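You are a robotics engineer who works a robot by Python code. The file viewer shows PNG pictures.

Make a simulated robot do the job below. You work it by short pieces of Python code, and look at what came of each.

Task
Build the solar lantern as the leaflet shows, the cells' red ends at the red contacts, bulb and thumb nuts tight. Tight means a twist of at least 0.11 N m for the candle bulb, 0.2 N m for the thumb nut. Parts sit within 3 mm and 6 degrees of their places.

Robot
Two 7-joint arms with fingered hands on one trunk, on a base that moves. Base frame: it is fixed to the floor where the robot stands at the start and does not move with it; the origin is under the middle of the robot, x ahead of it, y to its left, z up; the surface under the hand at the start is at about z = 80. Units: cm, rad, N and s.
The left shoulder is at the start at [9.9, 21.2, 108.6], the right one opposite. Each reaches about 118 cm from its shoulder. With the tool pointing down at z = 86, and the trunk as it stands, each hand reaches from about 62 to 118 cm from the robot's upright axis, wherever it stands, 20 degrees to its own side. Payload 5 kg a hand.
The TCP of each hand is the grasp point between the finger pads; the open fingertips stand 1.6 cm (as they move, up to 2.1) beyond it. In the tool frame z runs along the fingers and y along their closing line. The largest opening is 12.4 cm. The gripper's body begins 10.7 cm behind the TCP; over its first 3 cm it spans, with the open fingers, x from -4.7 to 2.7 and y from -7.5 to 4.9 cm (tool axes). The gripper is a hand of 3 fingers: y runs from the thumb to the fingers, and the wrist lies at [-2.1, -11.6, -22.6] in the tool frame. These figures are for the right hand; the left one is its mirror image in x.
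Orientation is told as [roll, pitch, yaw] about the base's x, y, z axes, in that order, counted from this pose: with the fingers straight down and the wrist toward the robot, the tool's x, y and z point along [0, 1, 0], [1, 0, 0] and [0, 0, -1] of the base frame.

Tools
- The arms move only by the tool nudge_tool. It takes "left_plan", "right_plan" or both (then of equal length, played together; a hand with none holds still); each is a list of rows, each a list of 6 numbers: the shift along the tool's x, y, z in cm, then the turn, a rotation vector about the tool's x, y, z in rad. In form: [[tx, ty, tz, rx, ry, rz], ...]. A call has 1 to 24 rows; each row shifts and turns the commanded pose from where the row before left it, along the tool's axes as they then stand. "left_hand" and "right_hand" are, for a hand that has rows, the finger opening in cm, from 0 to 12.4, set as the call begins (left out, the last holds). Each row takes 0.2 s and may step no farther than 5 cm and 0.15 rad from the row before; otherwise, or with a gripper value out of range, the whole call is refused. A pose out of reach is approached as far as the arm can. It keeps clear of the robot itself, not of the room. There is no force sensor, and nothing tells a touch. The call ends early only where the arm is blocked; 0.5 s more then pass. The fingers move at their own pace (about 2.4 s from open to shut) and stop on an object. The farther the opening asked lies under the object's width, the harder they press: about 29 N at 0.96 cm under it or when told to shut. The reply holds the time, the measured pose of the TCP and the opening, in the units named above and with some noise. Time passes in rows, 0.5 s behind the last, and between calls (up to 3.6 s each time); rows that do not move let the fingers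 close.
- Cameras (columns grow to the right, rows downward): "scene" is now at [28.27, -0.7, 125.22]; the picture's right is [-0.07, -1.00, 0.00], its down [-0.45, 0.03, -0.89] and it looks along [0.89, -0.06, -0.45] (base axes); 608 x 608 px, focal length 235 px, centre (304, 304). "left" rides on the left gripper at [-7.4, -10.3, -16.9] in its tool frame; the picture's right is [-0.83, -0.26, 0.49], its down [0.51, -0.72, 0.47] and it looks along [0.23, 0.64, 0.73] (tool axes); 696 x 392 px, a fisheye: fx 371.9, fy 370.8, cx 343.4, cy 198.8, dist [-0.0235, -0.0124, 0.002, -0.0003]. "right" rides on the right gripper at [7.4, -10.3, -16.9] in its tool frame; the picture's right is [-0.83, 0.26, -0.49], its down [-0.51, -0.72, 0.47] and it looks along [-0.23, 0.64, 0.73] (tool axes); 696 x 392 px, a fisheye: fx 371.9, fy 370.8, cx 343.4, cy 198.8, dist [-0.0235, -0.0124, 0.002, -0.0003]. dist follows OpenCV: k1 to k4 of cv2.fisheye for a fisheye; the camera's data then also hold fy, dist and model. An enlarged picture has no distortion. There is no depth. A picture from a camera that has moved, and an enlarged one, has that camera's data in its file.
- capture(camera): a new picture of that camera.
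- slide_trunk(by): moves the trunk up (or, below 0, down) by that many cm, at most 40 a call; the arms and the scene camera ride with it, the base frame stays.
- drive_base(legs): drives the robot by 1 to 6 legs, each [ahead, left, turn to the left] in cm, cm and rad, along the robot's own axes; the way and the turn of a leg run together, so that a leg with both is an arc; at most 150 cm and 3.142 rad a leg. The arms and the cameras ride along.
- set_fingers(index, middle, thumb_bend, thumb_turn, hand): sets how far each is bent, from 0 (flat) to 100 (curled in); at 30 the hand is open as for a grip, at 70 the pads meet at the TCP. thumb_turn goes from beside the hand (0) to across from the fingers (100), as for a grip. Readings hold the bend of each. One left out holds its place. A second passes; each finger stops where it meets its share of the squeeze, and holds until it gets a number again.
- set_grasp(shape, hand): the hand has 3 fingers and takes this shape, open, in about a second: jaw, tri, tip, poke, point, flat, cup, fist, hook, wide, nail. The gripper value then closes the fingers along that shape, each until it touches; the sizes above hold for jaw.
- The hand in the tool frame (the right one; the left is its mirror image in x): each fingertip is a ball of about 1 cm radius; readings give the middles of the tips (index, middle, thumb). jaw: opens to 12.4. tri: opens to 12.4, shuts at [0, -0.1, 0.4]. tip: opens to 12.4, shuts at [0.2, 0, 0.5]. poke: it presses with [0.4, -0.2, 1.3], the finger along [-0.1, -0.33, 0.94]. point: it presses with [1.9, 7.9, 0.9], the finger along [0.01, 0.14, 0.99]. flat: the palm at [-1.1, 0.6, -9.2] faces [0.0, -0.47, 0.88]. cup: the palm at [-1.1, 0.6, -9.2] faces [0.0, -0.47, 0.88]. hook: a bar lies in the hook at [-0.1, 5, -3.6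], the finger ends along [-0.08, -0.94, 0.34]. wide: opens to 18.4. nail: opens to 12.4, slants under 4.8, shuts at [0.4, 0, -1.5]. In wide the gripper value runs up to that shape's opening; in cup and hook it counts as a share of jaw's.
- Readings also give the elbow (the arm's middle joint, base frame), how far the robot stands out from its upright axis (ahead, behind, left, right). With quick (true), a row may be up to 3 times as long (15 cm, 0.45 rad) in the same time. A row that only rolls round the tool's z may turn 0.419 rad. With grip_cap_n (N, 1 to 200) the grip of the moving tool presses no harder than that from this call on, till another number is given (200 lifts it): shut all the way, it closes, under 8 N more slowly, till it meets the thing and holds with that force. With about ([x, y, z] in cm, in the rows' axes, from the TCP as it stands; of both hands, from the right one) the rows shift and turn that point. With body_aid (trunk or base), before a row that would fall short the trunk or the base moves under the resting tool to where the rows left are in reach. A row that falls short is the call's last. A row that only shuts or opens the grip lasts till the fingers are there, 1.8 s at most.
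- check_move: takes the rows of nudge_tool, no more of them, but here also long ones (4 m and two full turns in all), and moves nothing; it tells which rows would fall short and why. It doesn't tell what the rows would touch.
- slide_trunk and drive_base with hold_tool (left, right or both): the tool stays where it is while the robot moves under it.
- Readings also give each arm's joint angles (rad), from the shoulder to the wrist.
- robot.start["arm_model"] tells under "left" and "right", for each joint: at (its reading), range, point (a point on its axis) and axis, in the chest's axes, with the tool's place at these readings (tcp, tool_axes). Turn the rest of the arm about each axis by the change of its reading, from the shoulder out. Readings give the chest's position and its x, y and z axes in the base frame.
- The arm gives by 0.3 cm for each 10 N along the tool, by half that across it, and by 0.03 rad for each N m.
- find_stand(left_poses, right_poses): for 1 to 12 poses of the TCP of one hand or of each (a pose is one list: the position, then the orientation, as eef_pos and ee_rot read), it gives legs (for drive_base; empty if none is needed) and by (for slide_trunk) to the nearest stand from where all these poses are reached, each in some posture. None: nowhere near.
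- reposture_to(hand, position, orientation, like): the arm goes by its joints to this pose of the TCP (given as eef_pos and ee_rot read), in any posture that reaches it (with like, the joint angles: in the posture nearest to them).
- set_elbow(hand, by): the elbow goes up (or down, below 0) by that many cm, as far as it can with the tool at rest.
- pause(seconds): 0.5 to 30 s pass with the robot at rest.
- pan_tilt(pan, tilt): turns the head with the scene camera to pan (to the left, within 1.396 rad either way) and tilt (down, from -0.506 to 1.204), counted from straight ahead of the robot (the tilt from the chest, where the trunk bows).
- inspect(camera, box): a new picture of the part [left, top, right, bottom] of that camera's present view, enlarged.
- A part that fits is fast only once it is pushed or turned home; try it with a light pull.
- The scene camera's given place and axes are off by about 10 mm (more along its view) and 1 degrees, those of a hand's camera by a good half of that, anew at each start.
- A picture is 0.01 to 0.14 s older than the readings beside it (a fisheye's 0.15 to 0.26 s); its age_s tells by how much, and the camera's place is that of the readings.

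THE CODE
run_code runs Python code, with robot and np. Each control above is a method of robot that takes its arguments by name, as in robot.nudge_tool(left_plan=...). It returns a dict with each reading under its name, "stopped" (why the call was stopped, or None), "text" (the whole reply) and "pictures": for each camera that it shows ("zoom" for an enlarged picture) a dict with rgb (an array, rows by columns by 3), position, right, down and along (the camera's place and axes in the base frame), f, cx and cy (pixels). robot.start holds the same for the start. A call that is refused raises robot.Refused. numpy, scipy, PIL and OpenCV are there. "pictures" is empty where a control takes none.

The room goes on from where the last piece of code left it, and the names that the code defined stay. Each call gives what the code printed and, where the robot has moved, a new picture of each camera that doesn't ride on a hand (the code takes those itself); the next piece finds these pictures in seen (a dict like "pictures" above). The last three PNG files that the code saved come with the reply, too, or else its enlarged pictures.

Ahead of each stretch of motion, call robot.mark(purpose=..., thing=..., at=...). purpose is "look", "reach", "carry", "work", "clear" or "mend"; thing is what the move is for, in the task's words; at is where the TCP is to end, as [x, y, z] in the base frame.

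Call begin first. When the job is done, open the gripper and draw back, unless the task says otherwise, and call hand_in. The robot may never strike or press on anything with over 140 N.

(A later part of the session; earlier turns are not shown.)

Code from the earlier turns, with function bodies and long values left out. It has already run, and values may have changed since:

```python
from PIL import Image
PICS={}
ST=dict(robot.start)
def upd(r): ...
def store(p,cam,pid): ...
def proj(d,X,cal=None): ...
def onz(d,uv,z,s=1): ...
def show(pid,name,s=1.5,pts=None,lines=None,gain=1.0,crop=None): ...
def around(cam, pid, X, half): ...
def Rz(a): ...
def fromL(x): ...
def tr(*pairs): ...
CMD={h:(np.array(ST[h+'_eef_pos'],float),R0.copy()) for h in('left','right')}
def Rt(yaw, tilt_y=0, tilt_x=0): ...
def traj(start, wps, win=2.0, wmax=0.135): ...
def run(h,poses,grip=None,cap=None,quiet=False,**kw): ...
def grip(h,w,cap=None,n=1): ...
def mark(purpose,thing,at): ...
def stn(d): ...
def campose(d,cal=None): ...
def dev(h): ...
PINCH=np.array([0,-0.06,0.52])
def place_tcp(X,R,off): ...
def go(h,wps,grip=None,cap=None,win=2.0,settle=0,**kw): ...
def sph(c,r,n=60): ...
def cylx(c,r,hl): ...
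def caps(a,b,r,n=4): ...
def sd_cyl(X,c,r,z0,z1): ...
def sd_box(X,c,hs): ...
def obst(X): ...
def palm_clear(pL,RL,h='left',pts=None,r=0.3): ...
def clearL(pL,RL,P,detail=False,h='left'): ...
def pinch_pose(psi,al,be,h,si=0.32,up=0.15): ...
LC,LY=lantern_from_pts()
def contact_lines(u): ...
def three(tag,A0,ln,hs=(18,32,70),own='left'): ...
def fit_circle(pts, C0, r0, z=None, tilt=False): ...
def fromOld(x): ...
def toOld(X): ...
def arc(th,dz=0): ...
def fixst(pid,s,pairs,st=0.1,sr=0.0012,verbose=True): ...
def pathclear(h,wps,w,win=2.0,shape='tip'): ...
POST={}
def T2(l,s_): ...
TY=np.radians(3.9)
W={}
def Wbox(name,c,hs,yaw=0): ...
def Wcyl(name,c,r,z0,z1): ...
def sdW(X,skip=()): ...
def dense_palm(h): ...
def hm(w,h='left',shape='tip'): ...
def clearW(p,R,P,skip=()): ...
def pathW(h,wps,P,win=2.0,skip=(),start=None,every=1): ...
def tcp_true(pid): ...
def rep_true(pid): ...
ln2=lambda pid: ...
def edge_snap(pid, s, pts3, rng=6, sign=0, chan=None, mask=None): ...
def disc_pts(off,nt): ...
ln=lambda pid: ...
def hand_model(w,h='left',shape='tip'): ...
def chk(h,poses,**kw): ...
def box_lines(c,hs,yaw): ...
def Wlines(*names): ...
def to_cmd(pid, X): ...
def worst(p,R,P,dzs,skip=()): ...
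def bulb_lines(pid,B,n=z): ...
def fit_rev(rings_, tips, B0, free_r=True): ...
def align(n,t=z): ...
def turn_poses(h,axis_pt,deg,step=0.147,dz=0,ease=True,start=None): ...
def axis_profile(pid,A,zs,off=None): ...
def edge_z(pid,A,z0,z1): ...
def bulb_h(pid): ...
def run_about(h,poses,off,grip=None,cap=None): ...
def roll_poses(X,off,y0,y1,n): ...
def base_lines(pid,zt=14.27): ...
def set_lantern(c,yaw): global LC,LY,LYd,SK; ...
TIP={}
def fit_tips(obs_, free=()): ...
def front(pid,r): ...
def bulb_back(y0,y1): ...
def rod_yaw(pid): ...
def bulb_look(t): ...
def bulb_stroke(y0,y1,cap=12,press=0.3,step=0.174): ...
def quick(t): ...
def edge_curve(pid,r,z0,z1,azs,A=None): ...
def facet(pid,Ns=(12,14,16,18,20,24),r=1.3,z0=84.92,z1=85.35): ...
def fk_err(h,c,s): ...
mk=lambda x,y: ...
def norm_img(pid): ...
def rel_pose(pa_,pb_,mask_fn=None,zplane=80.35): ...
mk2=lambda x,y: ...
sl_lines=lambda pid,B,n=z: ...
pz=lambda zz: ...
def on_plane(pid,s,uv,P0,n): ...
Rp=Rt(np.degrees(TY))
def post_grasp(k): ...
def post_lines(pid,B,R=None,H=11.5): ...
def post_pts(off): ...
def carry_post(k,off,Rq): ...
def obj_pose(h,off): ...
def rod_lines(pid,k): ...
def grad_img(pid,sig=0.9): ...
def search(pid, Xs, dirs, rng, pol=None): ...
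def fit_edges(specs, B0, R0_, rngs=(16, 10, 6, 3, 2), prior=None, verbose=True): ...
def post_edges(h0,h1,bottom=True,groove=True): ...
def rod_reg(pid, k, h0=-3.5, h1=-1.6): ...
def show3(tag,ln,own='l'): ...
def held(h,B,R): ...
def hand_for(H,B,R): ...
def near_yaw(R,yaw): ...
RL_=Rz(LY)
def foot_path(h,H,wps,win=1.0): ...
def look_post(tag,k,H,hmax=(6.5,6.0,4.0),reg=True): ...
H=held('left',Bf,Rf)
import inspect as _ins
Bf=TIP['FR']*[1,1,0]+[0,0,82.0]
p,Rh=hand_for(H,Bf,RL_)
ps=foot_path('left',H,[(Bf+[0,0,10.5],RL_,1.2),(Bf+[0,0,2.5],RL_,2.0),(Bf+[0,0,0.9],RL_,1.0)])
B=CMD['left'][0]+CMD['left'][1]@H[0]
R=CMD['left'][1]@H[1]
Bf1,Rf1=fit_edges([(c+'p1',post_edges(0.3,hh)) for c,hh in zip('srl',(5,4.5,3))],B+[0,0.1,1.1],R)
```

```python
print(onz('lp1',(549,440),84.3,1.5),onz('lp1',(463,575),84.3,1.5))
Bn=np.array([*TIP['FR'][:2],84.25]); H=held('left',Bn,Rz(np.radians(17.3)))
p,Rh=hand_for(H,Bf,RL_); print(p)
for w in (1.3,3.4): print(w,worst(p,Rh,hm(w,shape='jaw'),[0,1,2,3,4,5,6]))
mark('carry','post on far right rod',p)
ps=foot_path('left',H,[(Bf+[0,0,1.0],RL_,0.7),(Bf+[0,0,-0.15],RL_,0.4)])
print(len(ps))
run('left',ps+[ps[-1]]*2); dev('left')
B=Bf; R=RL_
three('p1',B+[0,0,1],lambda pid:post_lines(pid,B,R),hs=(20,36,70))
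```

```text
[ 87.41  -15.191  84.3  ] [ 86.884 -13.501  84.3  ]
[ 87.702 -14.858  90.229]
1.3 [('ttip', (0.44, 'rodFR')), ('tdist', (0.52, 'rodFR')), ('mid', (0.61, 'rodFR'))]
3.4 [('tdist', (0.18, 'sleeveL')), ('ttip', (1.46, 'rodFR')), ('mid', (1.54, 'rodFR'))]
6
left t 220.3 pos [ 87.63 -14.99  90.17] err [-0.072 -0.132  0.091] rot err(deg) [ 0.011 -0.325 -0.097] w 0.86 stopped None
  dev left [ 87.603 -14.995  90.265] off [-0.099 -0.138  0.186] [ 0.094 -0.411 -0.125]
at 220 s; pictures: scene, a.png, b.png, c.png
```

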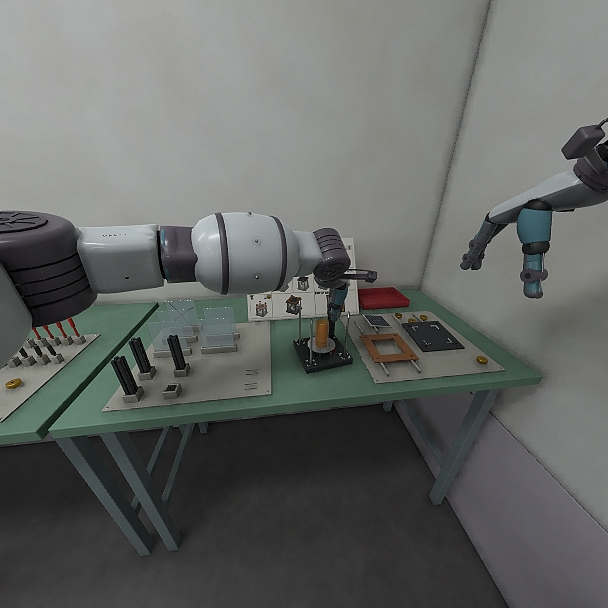

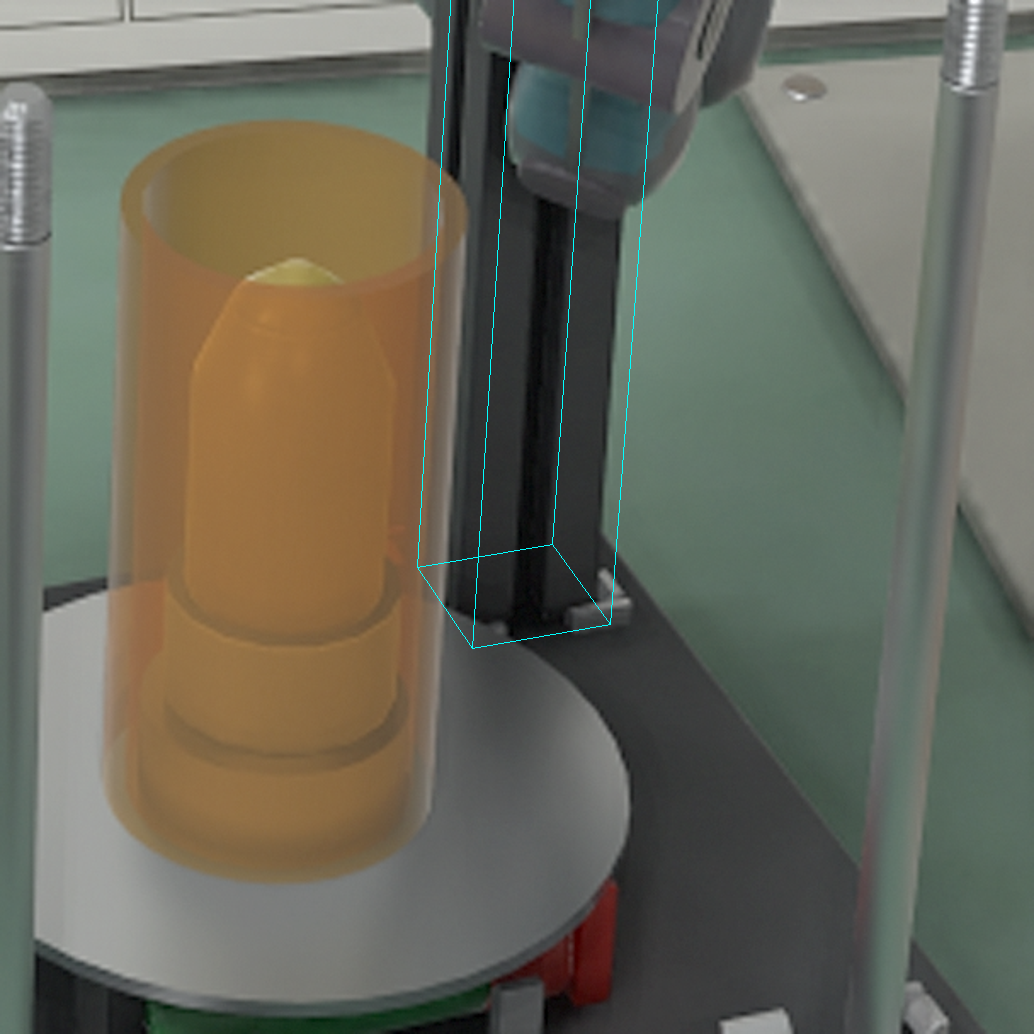

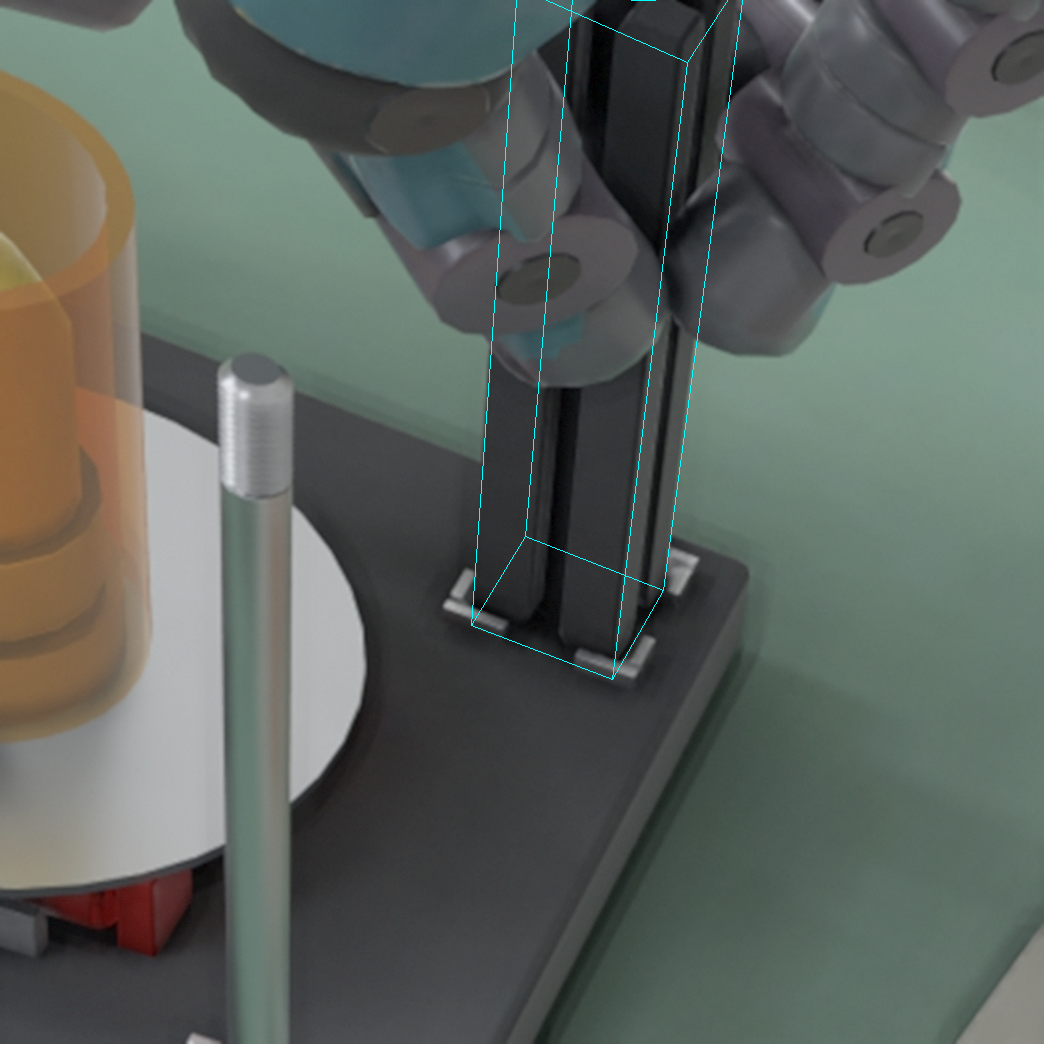

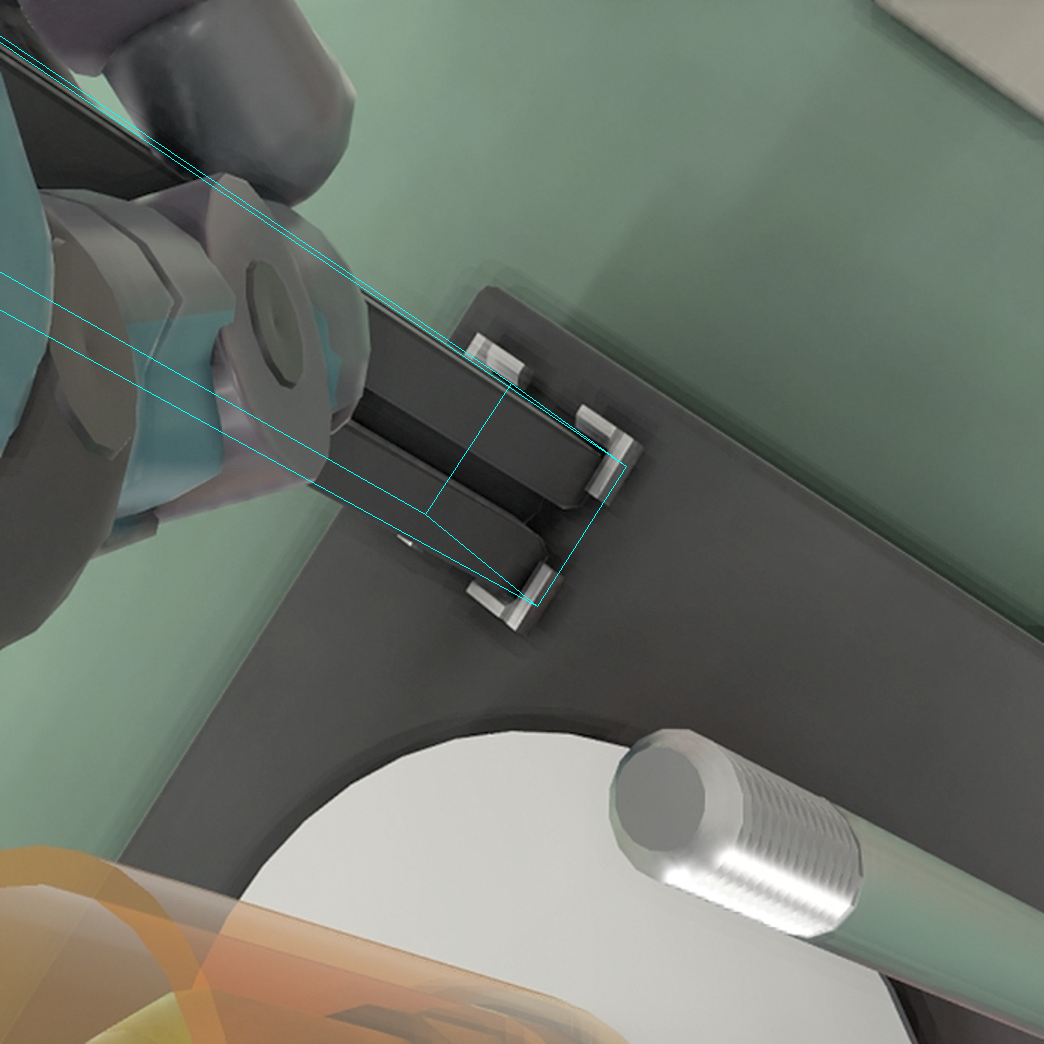

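```python
Wbox('pFR',[*TIP['FR'][:2],87.75],[0.9,0.9,5.75],LY)
print(W['postFR'],W['pholdFR'],POST,TY,Rp)
p,Rh=CMD['left']
for w in (2.0,2.4,2.7,3.0,3.4): print(w,worst(p,Rh,hm(w,shape='jaw'),[0,1,2,3,4,5,6]), clearW(p,Rh,hm(w,shape='jaw'),('pFR','rodFR'))['tdist'])
```

```text
('box', array([76.107, 27.067, 86.2  ]), array([0.92, 0.92, 5.78]), np.float64(0.06806784082777885)) ('box', array([76.107, 27.067, 81.3  ]), array([1.6, 1.6, 0.9]), np.float64(0.06806784082777885)) {'FL': array([75.579, 35.618, 91.857]), 'FR': array([76.107, 27.067, 91.922]), 'NL': array([68.54 , 35.108, 91.889]), 'NR': array([69.08, 26.56, 91.95])} 0.06806784082777885 [[-0.068  0.998  0.   ]
 [ 0.998  0.068  0.   ]
 [ 0.     0.    -1.   ]]
2.0 [('ttip', (0.09, 'pFR')), ('tdist', (0.22, 'pFR')), ('mid', (0.31, 'pFR'))] (0.51, 'sleeveL')
2.4 [('ttip', (0.26, 'pFR')), ('tdist', (0.37, 'sleeveL')), ('mid', (0.48, 'pFR'))] (0.37, 'sleeveL')
2.7 [('tdist', (0.27, 'sleeveL')), ('ttip', (0.39, 'pFR')), ('itip', (0.58, 'pFR'))] (0.27, 'sleeveL')
3.0 [('tdist', (0.16, 'sleeveL')), ('ttip', (0.52, 'pFR')), ('itip', (0.7, 'pFR'))] (0.16, 'sleeveL')
3.4 [('tdist', (0.04, 'sleeveL')), ('ttip', (0.69, 'pFR')), ('itip', (0.86, 'pFR'))] (0.04, 'sleeveL')
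at 220 s; pictures: none, as the robot has not moved
```

```python
p,Rh=CMD['left']
mark('clear','post on far right rod',p+[0,0,10])
grip('left',2.5,n=2)
go('left',[(p+[0.1,-0.1,3],None,1.8),(p+[0.1,-0.1,8],None,3.5),(p+[-1,1.5,11],None,3.5)],win=1.0)
upd(robot.set_grasp(shape='tip',hand='left'))
Rg=Rt(np.degrees(TY),-12)
def post_grasp(k): return place_tcp([POST[k][0],POST[k][1],91.95-1.5],Rg,PINCH)
g=post_grasp('FR')
wps=[(g+[0,-4,8],Rg,4.7),(g+[0,0,4.3],None,3)]
mark('reach','second post',g)
P=hm(4.0); ps=traj(CMD['left'],wps); print(len(ps),[min(v[0] for v in clearW(p,R,P).values()) for p,R in ps])
print(worst(g,Rg,hm(3.6),[0,1,2,3,4]))
go('left',wps,grip=3.6,settle=2)
B0=np.array([*POST['FR'][:2],80.46])
for cam,hf,nm,s in(('scene',30,'a.png',1.7),('left',130,'c.png',1.5)):
    around(cam,cam[0]+'g2',B0+[0,0,8],hf); show(cam[0]+'g2',nm,s=s,gain=1.4,lines=post_lines(cam[0]+'g2',B0))
around('right','rL',fromL([0,0,7]),75); show('rL','b.png',s=1.5,gain=1.4,lines=base_lines('rL')+post_lines('rL',Bf,RL_))
```

```text
left t 221.9 pos [ 87.66 -14.7   90.11] err [-0.042  0.158  0.031] rot err(deg) [ 0.011 -0.325 -0.097] w 2.49 stopped None
  tips [[-0.79, 2.17, 0.47], [1.57, 2.15, 0.62], [-0.03, -2.32, 0.38]] bend [62.0, 62.0, 62.0, 100.0]
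left t 223.6 pos [ 86.54 -13.2  101.04] err [-0.162  0.158 -0.039] rot err(deg) [ 0.011 -0.325 -0.097] w 2.46 stopped None
12 [3.63, 4.82, 3.19, 4.14, 7.95, 9.24, 7.11, 7.07, 6.7, 4.39, 2.86, 2.42]
[('ttip', (0.77, 'postFR')), ('tdist', (0.84, 'postFR')), ('itip', (0.94, 'postFR'))]
left t 228.4 pos [76.09 27.28 95.13] err [-0.07   0.101 -0.129] rot err(deg) [ 0.2   -0.044 -0.233] w 3.6 stopped None
at 228 s; pictures: scene, a.png, c.png, b.png
```

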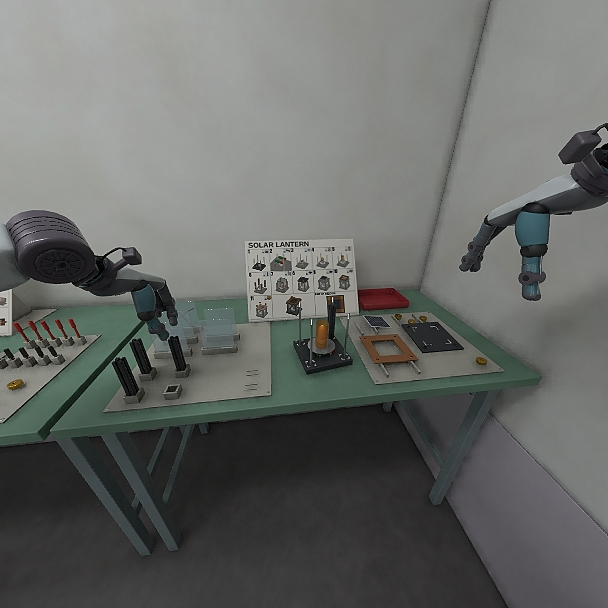

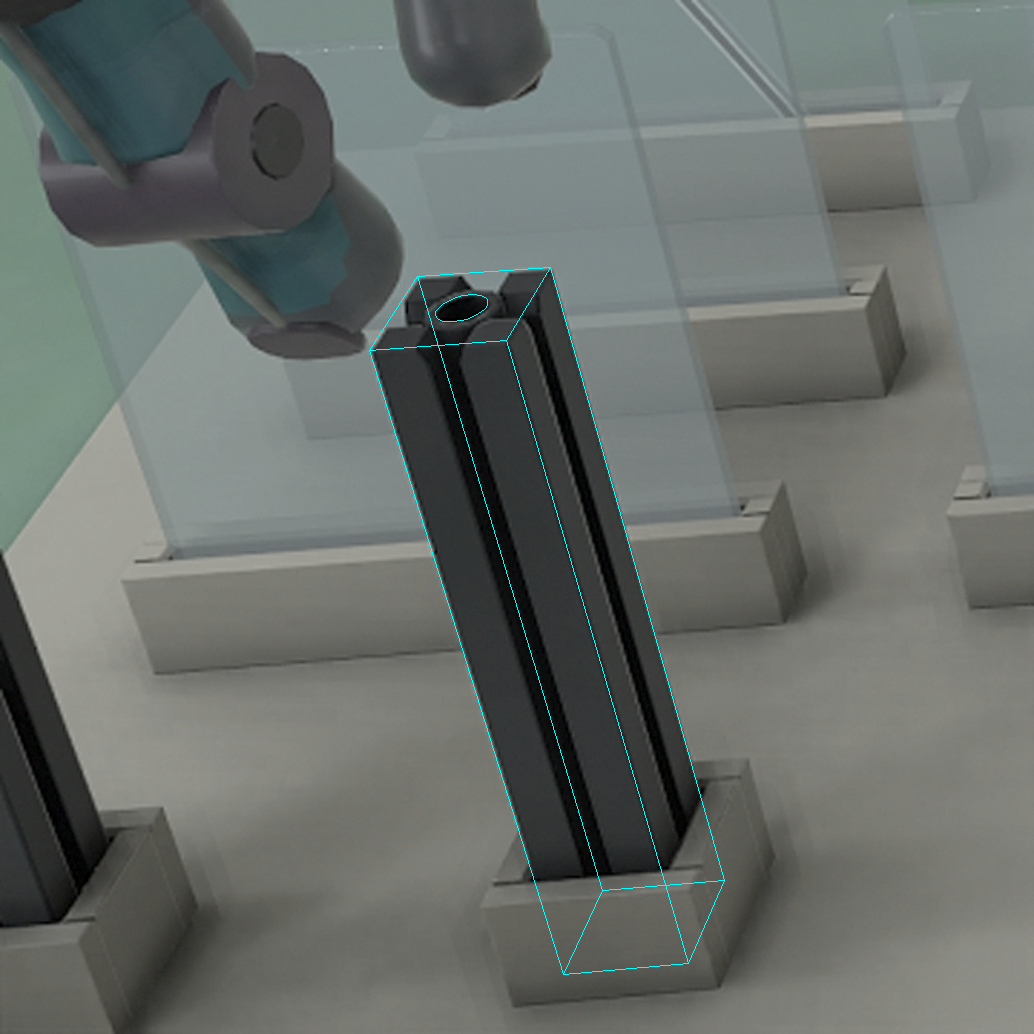

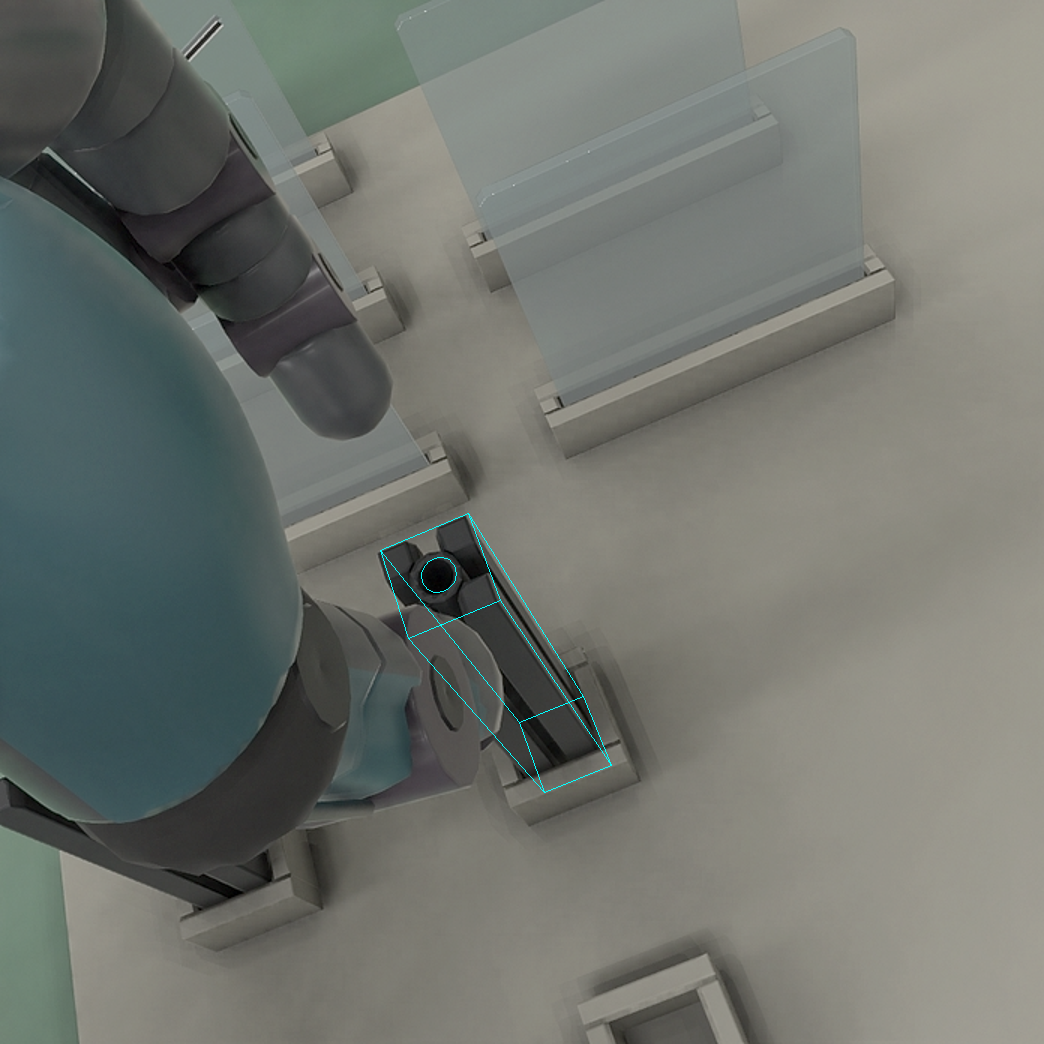

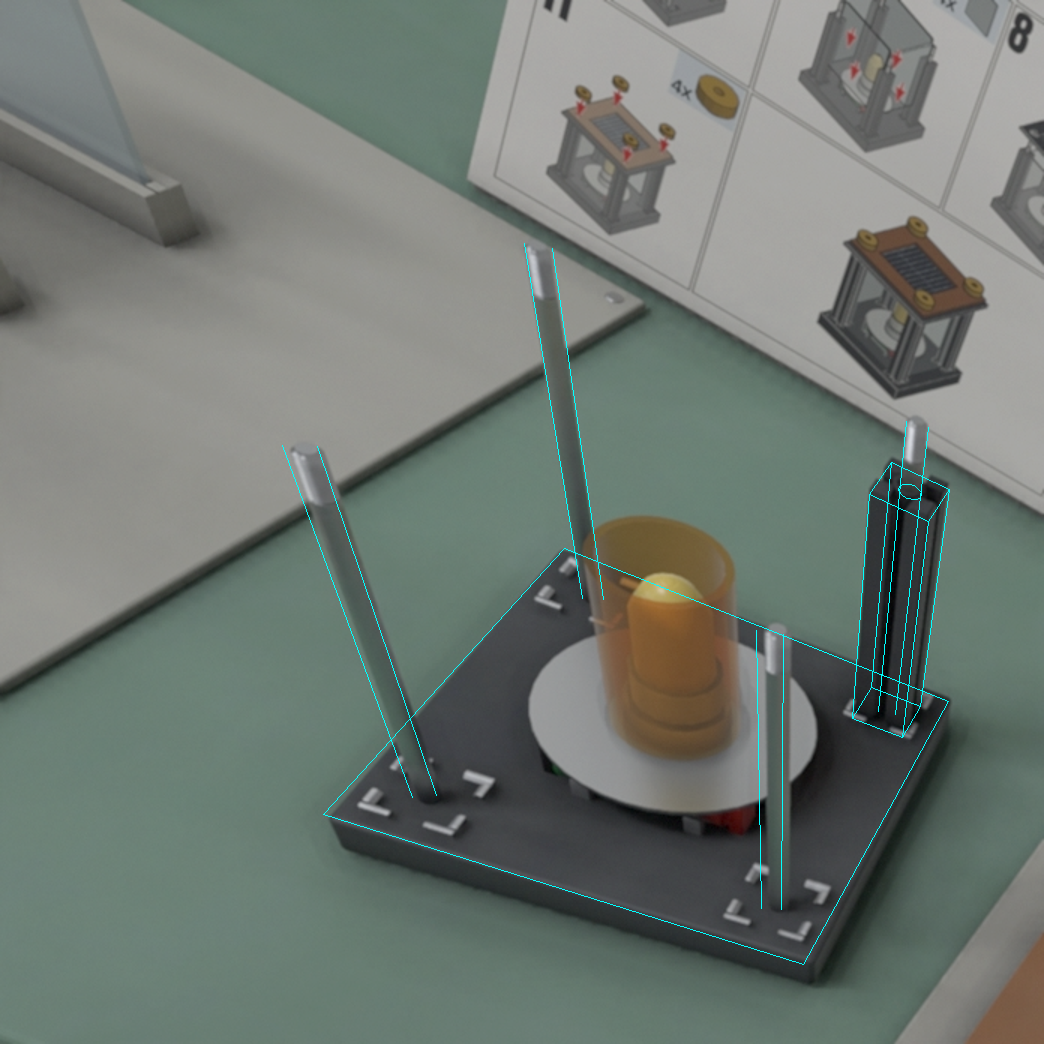

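```python
around('scene','sL',fromL([0,0,7]),42); show('sL','a.png',s=1.7,gain=1.4,lines=base_lines('sL')+post_lines('sL',Bf,RL_))
go('left',[(g+[0,0,1.0],None,1.8),(g,None,1.0)],win=1.0)
grip('left',0,cap=16,n=2)
around('left','lg2',B0+[0,0,8],130); show('lg2','c.png',s=1.5,gain=1.4,lines=post_lines('lg2',B0))
around('scene','sg2',B0+[0,0,8],30); show('sg2','b.png',s=1.7,gain=1.4,lines=post_lines('sg2',B0))
```

```text
left t 229.7 pos [76.07 27.27 91.05] err [-0.09   0.091  0.091] rot err(deg) [ 0.2   -0.044 -0.233] w 3.6 stopped None
left t 231.4 pos [76.07 27.26 91.02] err [-0.09   0.081  0.061] rot err(deg) [ 0.2   -0.044 -0.118] w 1.59 stopped None
  tips [[-0.31, 1.63, 0.41], [1.3, -0.46, -6.24], [0.0, -1.54, 0.29]] bend [65.0, 96.0, 66.0, 100.0]
at 231 s; pictures: scene, a.png, c.png, b.png
```

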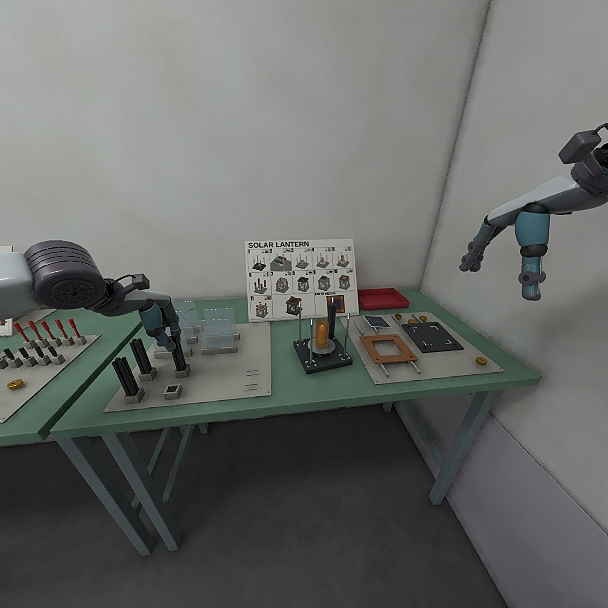

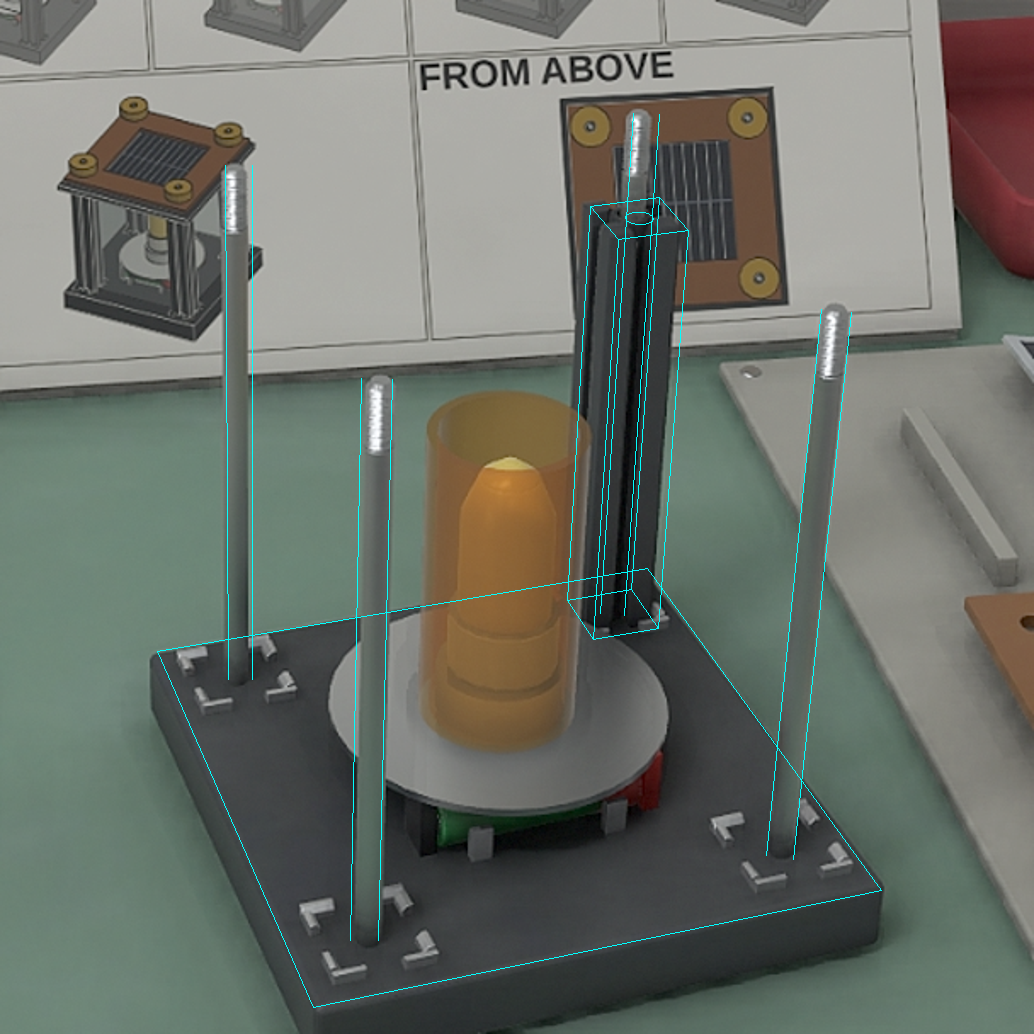

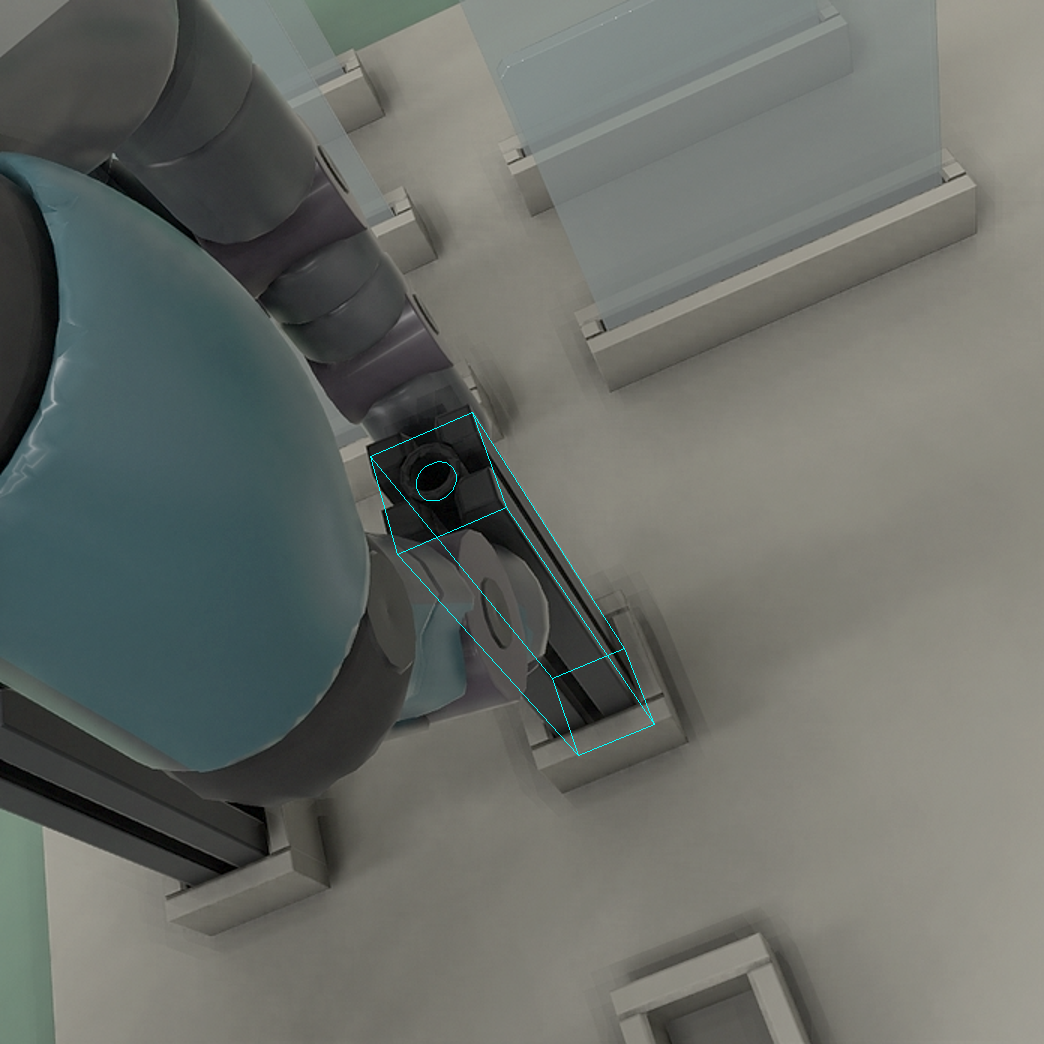

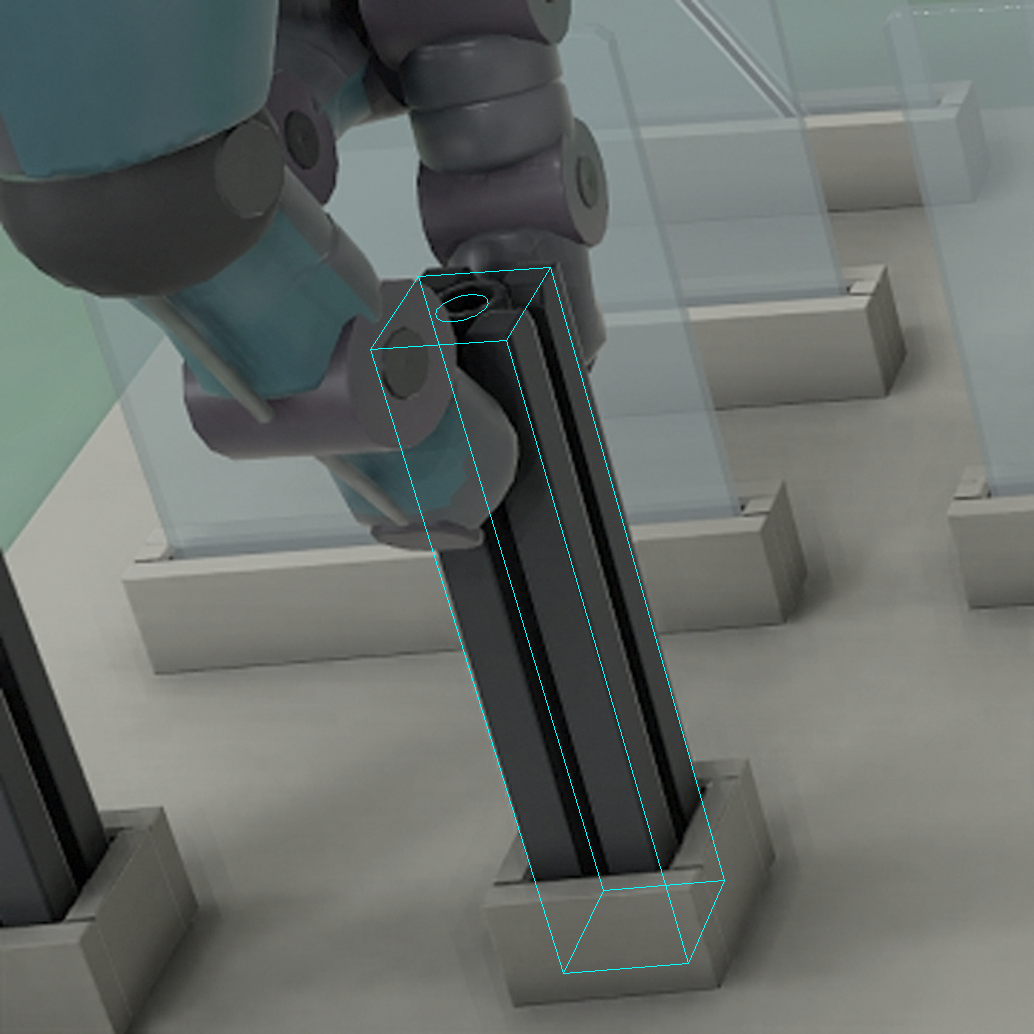

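```python
def tip_px(pid,k,s=1):
    # rod tip in the picture: centre of the flat top, from the rod's outline and upper end
    d=PICS[pid]; o,_=campose(d); A=TIP[k]; v=(A-o)*[1,1,0]; v/=np.linalg.norm(v); n=np.array([-v[1],v[0],0])
    return proj(pid,A)*s
for cam,hf in(('scene',7),('right',12)):
    ims=[]
    for k in('FL','FR','NL','NR'):
        pid=cam[0]+'t'+k; around(cam,pid,TIP[k]-[0,0,0.4],hf); show(pid,'_t.png',s=520/PICS[pid]['rgb'].shape[0],gain=1.3,lines=rod_lines(pid,k)); ims.append(np.array(Image.open('_t.png'))[:520,:520])
    Image.fromarray(np.vstack([np.hstack(ims[:2]),np.hstack(ims[2:])])).save('a.png' if cam=='scene' else 'b.png'); print(PICS[pid]['rgb'].shape)
```

```text
(608, 608, 3)
(696, 696, 3)
at 231 s; pictures: a.png, _t.png, b.png
```

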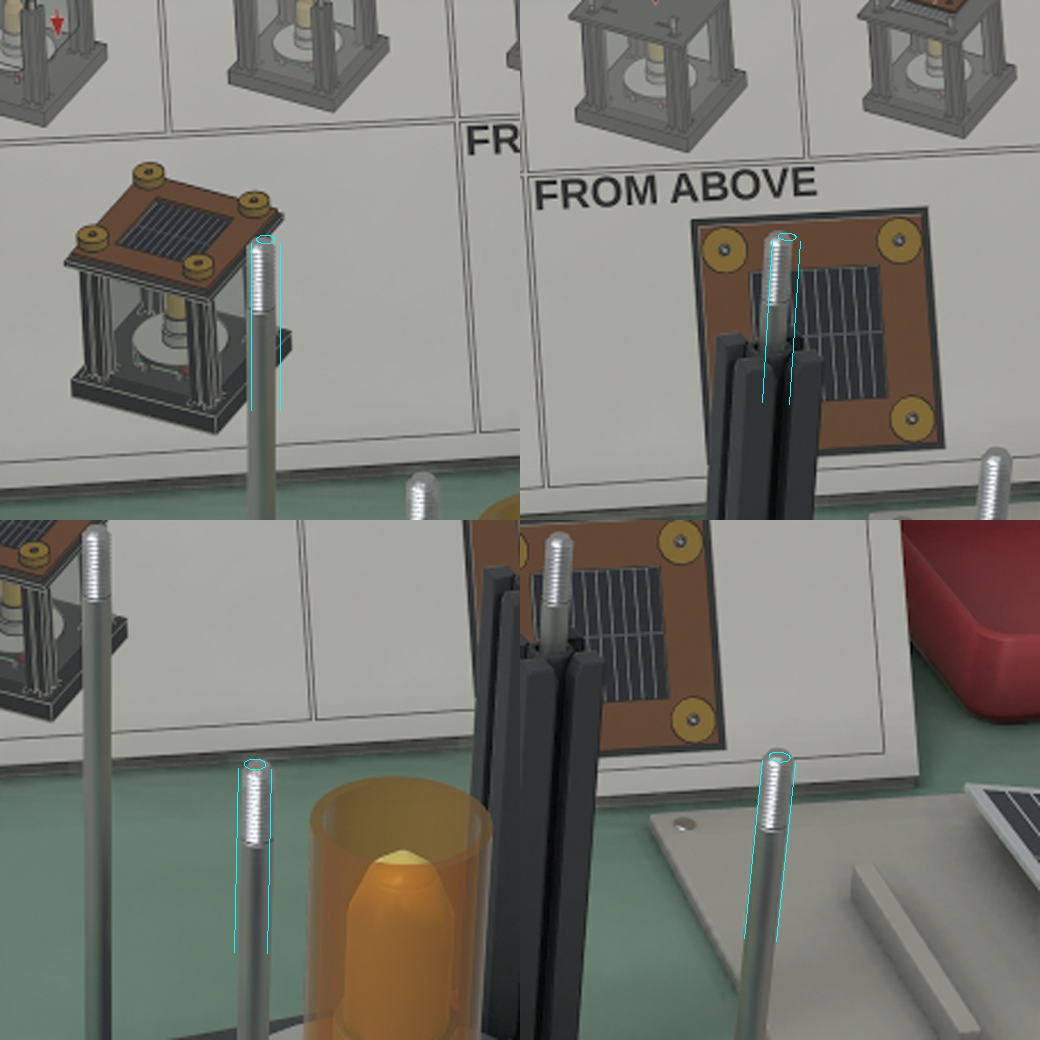

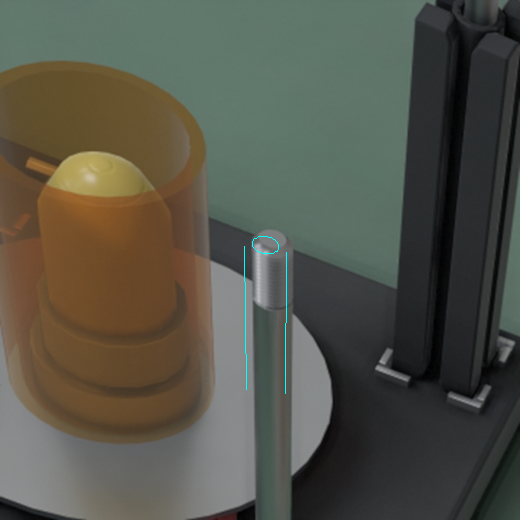

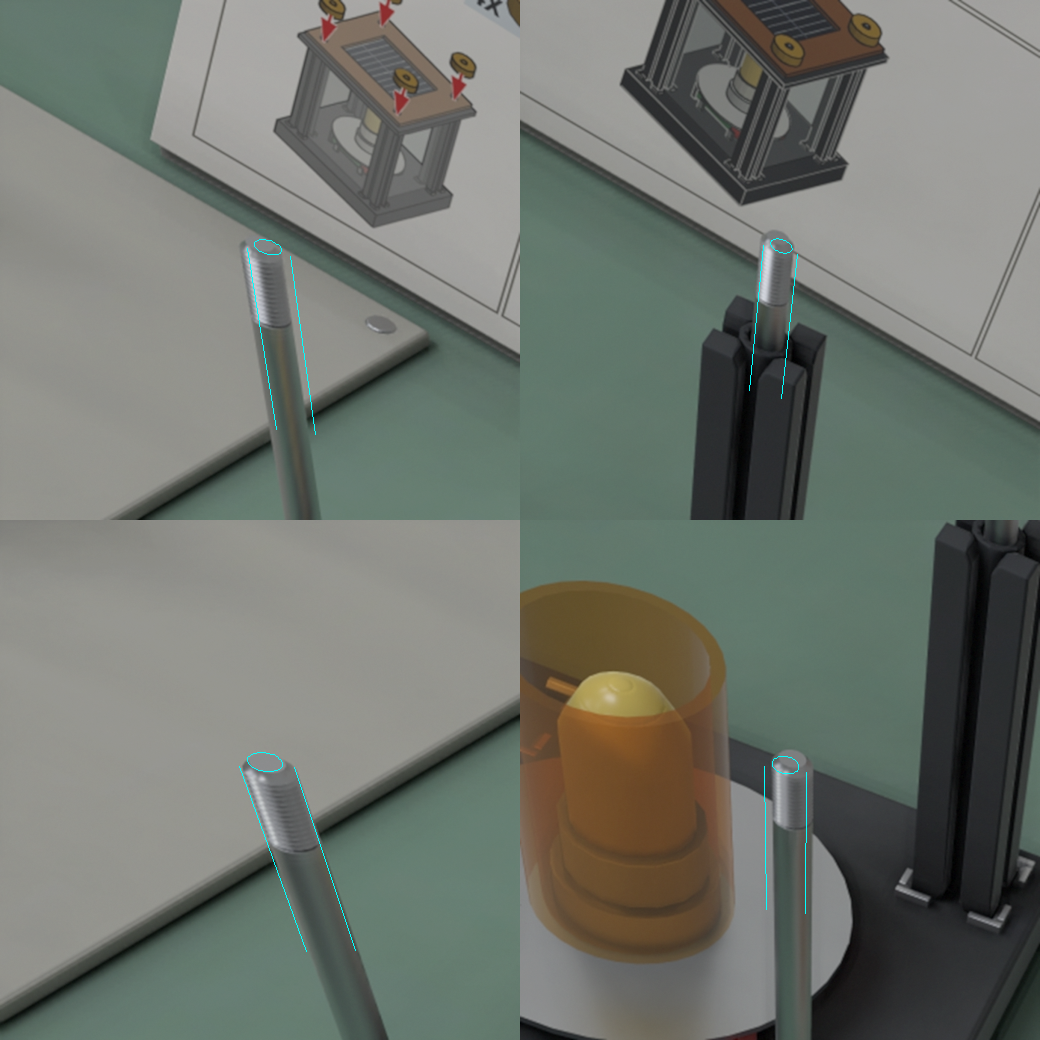

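```python
ss,sr=520/608,520/696
obs=[('stFL',ss,{'FL':(262,240)}),('stFR',ss,{'FR':(258,235)}),('stNL',ss,{'NL':(257,244)}),('stNR',ss,{'NR':(259,233)}),
     ('rtFL',sr,{'FL':(262,246)}),('rtFR',sr,{'FR':(256,238)}),('rtNL',sr,{'NL':(266,241)}),('rtNR',sr,{'NR':(272,237)})]
print([stn(PICS[o[0]]) for o in obs]); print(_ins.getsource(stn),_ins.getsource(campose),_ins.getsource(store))
x=fit_tips(obs)
for k in('FL','FR','NL','NR'):
    print(k,tr(*[(o[0],o[1],o[2][k]) for o in obs if k in o[2]]),TIP[k])
```

```text
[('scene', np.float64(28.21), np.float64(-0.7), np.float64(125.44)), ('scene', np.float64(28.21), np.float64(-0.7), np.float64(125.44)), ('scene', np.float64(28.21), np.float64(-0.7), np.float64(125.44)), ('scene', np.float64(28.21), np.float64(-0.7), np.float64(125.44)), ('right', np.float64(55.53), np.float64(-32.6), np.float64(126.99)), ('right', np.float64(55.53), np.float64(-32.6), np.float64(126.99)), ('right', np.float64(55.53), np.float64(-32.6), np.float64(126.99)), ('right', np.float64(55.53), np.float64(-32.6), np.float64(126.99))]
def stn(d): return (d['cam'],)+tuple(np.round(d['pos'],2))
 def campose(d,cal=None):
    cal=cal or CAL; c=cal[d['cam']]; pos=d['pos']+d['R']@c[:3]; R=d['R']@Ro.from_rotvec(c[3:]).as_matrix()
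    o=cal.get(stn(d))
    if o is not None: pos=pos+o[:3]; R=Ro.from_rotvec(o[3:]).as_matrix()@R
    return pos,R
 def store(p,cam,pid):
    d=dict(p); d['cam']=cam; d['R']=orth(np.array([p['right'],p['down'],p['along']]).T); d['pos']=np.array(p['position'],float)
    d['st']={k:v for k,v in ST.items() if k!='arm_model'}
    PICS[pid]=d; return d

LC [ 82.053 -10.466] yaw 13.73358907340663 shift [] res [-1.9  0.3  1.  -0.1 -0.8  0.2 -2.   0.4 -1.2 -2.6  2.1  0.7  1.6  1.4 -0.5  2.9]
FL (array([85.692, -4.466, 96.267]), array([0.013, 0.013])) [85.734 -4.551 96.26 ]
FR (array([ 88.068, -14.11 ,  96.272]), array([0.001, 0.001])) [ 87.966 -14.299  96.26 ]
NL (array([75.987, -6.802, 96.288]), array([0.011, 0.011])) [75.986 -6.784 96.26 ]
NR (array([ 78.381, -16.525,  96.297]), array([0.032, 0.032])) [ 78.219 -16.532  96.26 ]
at 231 s; pictures: none, as the robot has not moved
```

```python
set_lantern(x[:2],x[2]); RL_=Rz(LY); Wbox('pFR',[*TIP['FR'][:2],87.75],[0.9,0.9,5.75],LY)
W.pop('postFR')
H=held('left',B0+[0.04,0,0],Rz(TY)); print(H)
def post_carry(k,H):
    B,R=CMD['left'][0]+CMD['left'][1]@H[0],CMD['left'][1]@H[1]
    A=TIP[k]+[0,0,0.55]; d=(A-B)*[1,1,0]; d/=np.linalg.norm(d)
    wps=[(B+[0,0,2.5],None,1.3),(B+[0,0,12.5],None,4.0),(B*[1,1,0]+d*9+[0,0,A[2]+1.6],None,4.7),(A-d*2+[0,0,1.6],RL_,4.5),(A+[0,0,1.0],None,2),(A,None,0.9)]
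    ps=foot_path('left',H,wps,2.0)
    P=hm(1.6); P['post']=np.array([H[0]+H[1]@np.array([a,b,c]) for a in(-0.9,0,0.9) for b in(-0.9,0,0.9) for c in np.arange(0,11.6,0.5)])
    print(len(ps),[min(v[0] for v in clearW(p,R,P,('phold',)).values()) for p,R in ps]); return ps
ps=post_carry('FL',H)
mark('carry','second post to far left rod',ps[-1][0])
run('left',ps+[ps[-1]]*2)
Bq,Rq=look_post('q2','FL',H)
```

```text
(array([ 2.074, -0.02 , 10.292]), array([[-0.   ,  0.978, -0.208],
       [ 1.   ,  0.   , -0.   ],
       [-0.   , -0.208, -0.978]]))
16 [4.02, 4.33, 5.19, 6.75, 6.77, 6.77, 7.21, 7.69, 7.52, 8.49, 8.89, 4.81, 2.08, 1.33, 0.73, 0.51]
left t 235.1 pos [ 85.59  -4.26 107.19] err [-0.126  0.05  -0.119] rot err(deg) [-0.075 -0.313 -0.269] w 1.45 stopped None
  rod sq2 -0.016 dia 0.608
  rod rq2 -0.068 dia 0.576
  rod lq2 -0.064 dia 0.576
fit B [85.613 -4.531 96.955] tilt [1.61 0.11] yaw 10.91 n 139 med 0.25
  off [-0.11  -0.108  0.695] [[-0.21, 1.81, 0.45], [1.18, -0.26, -7.12], [-0.03, -1.57, 0.29]]
at 235 s; pictures: scene, a.png, b.png, c.png
```

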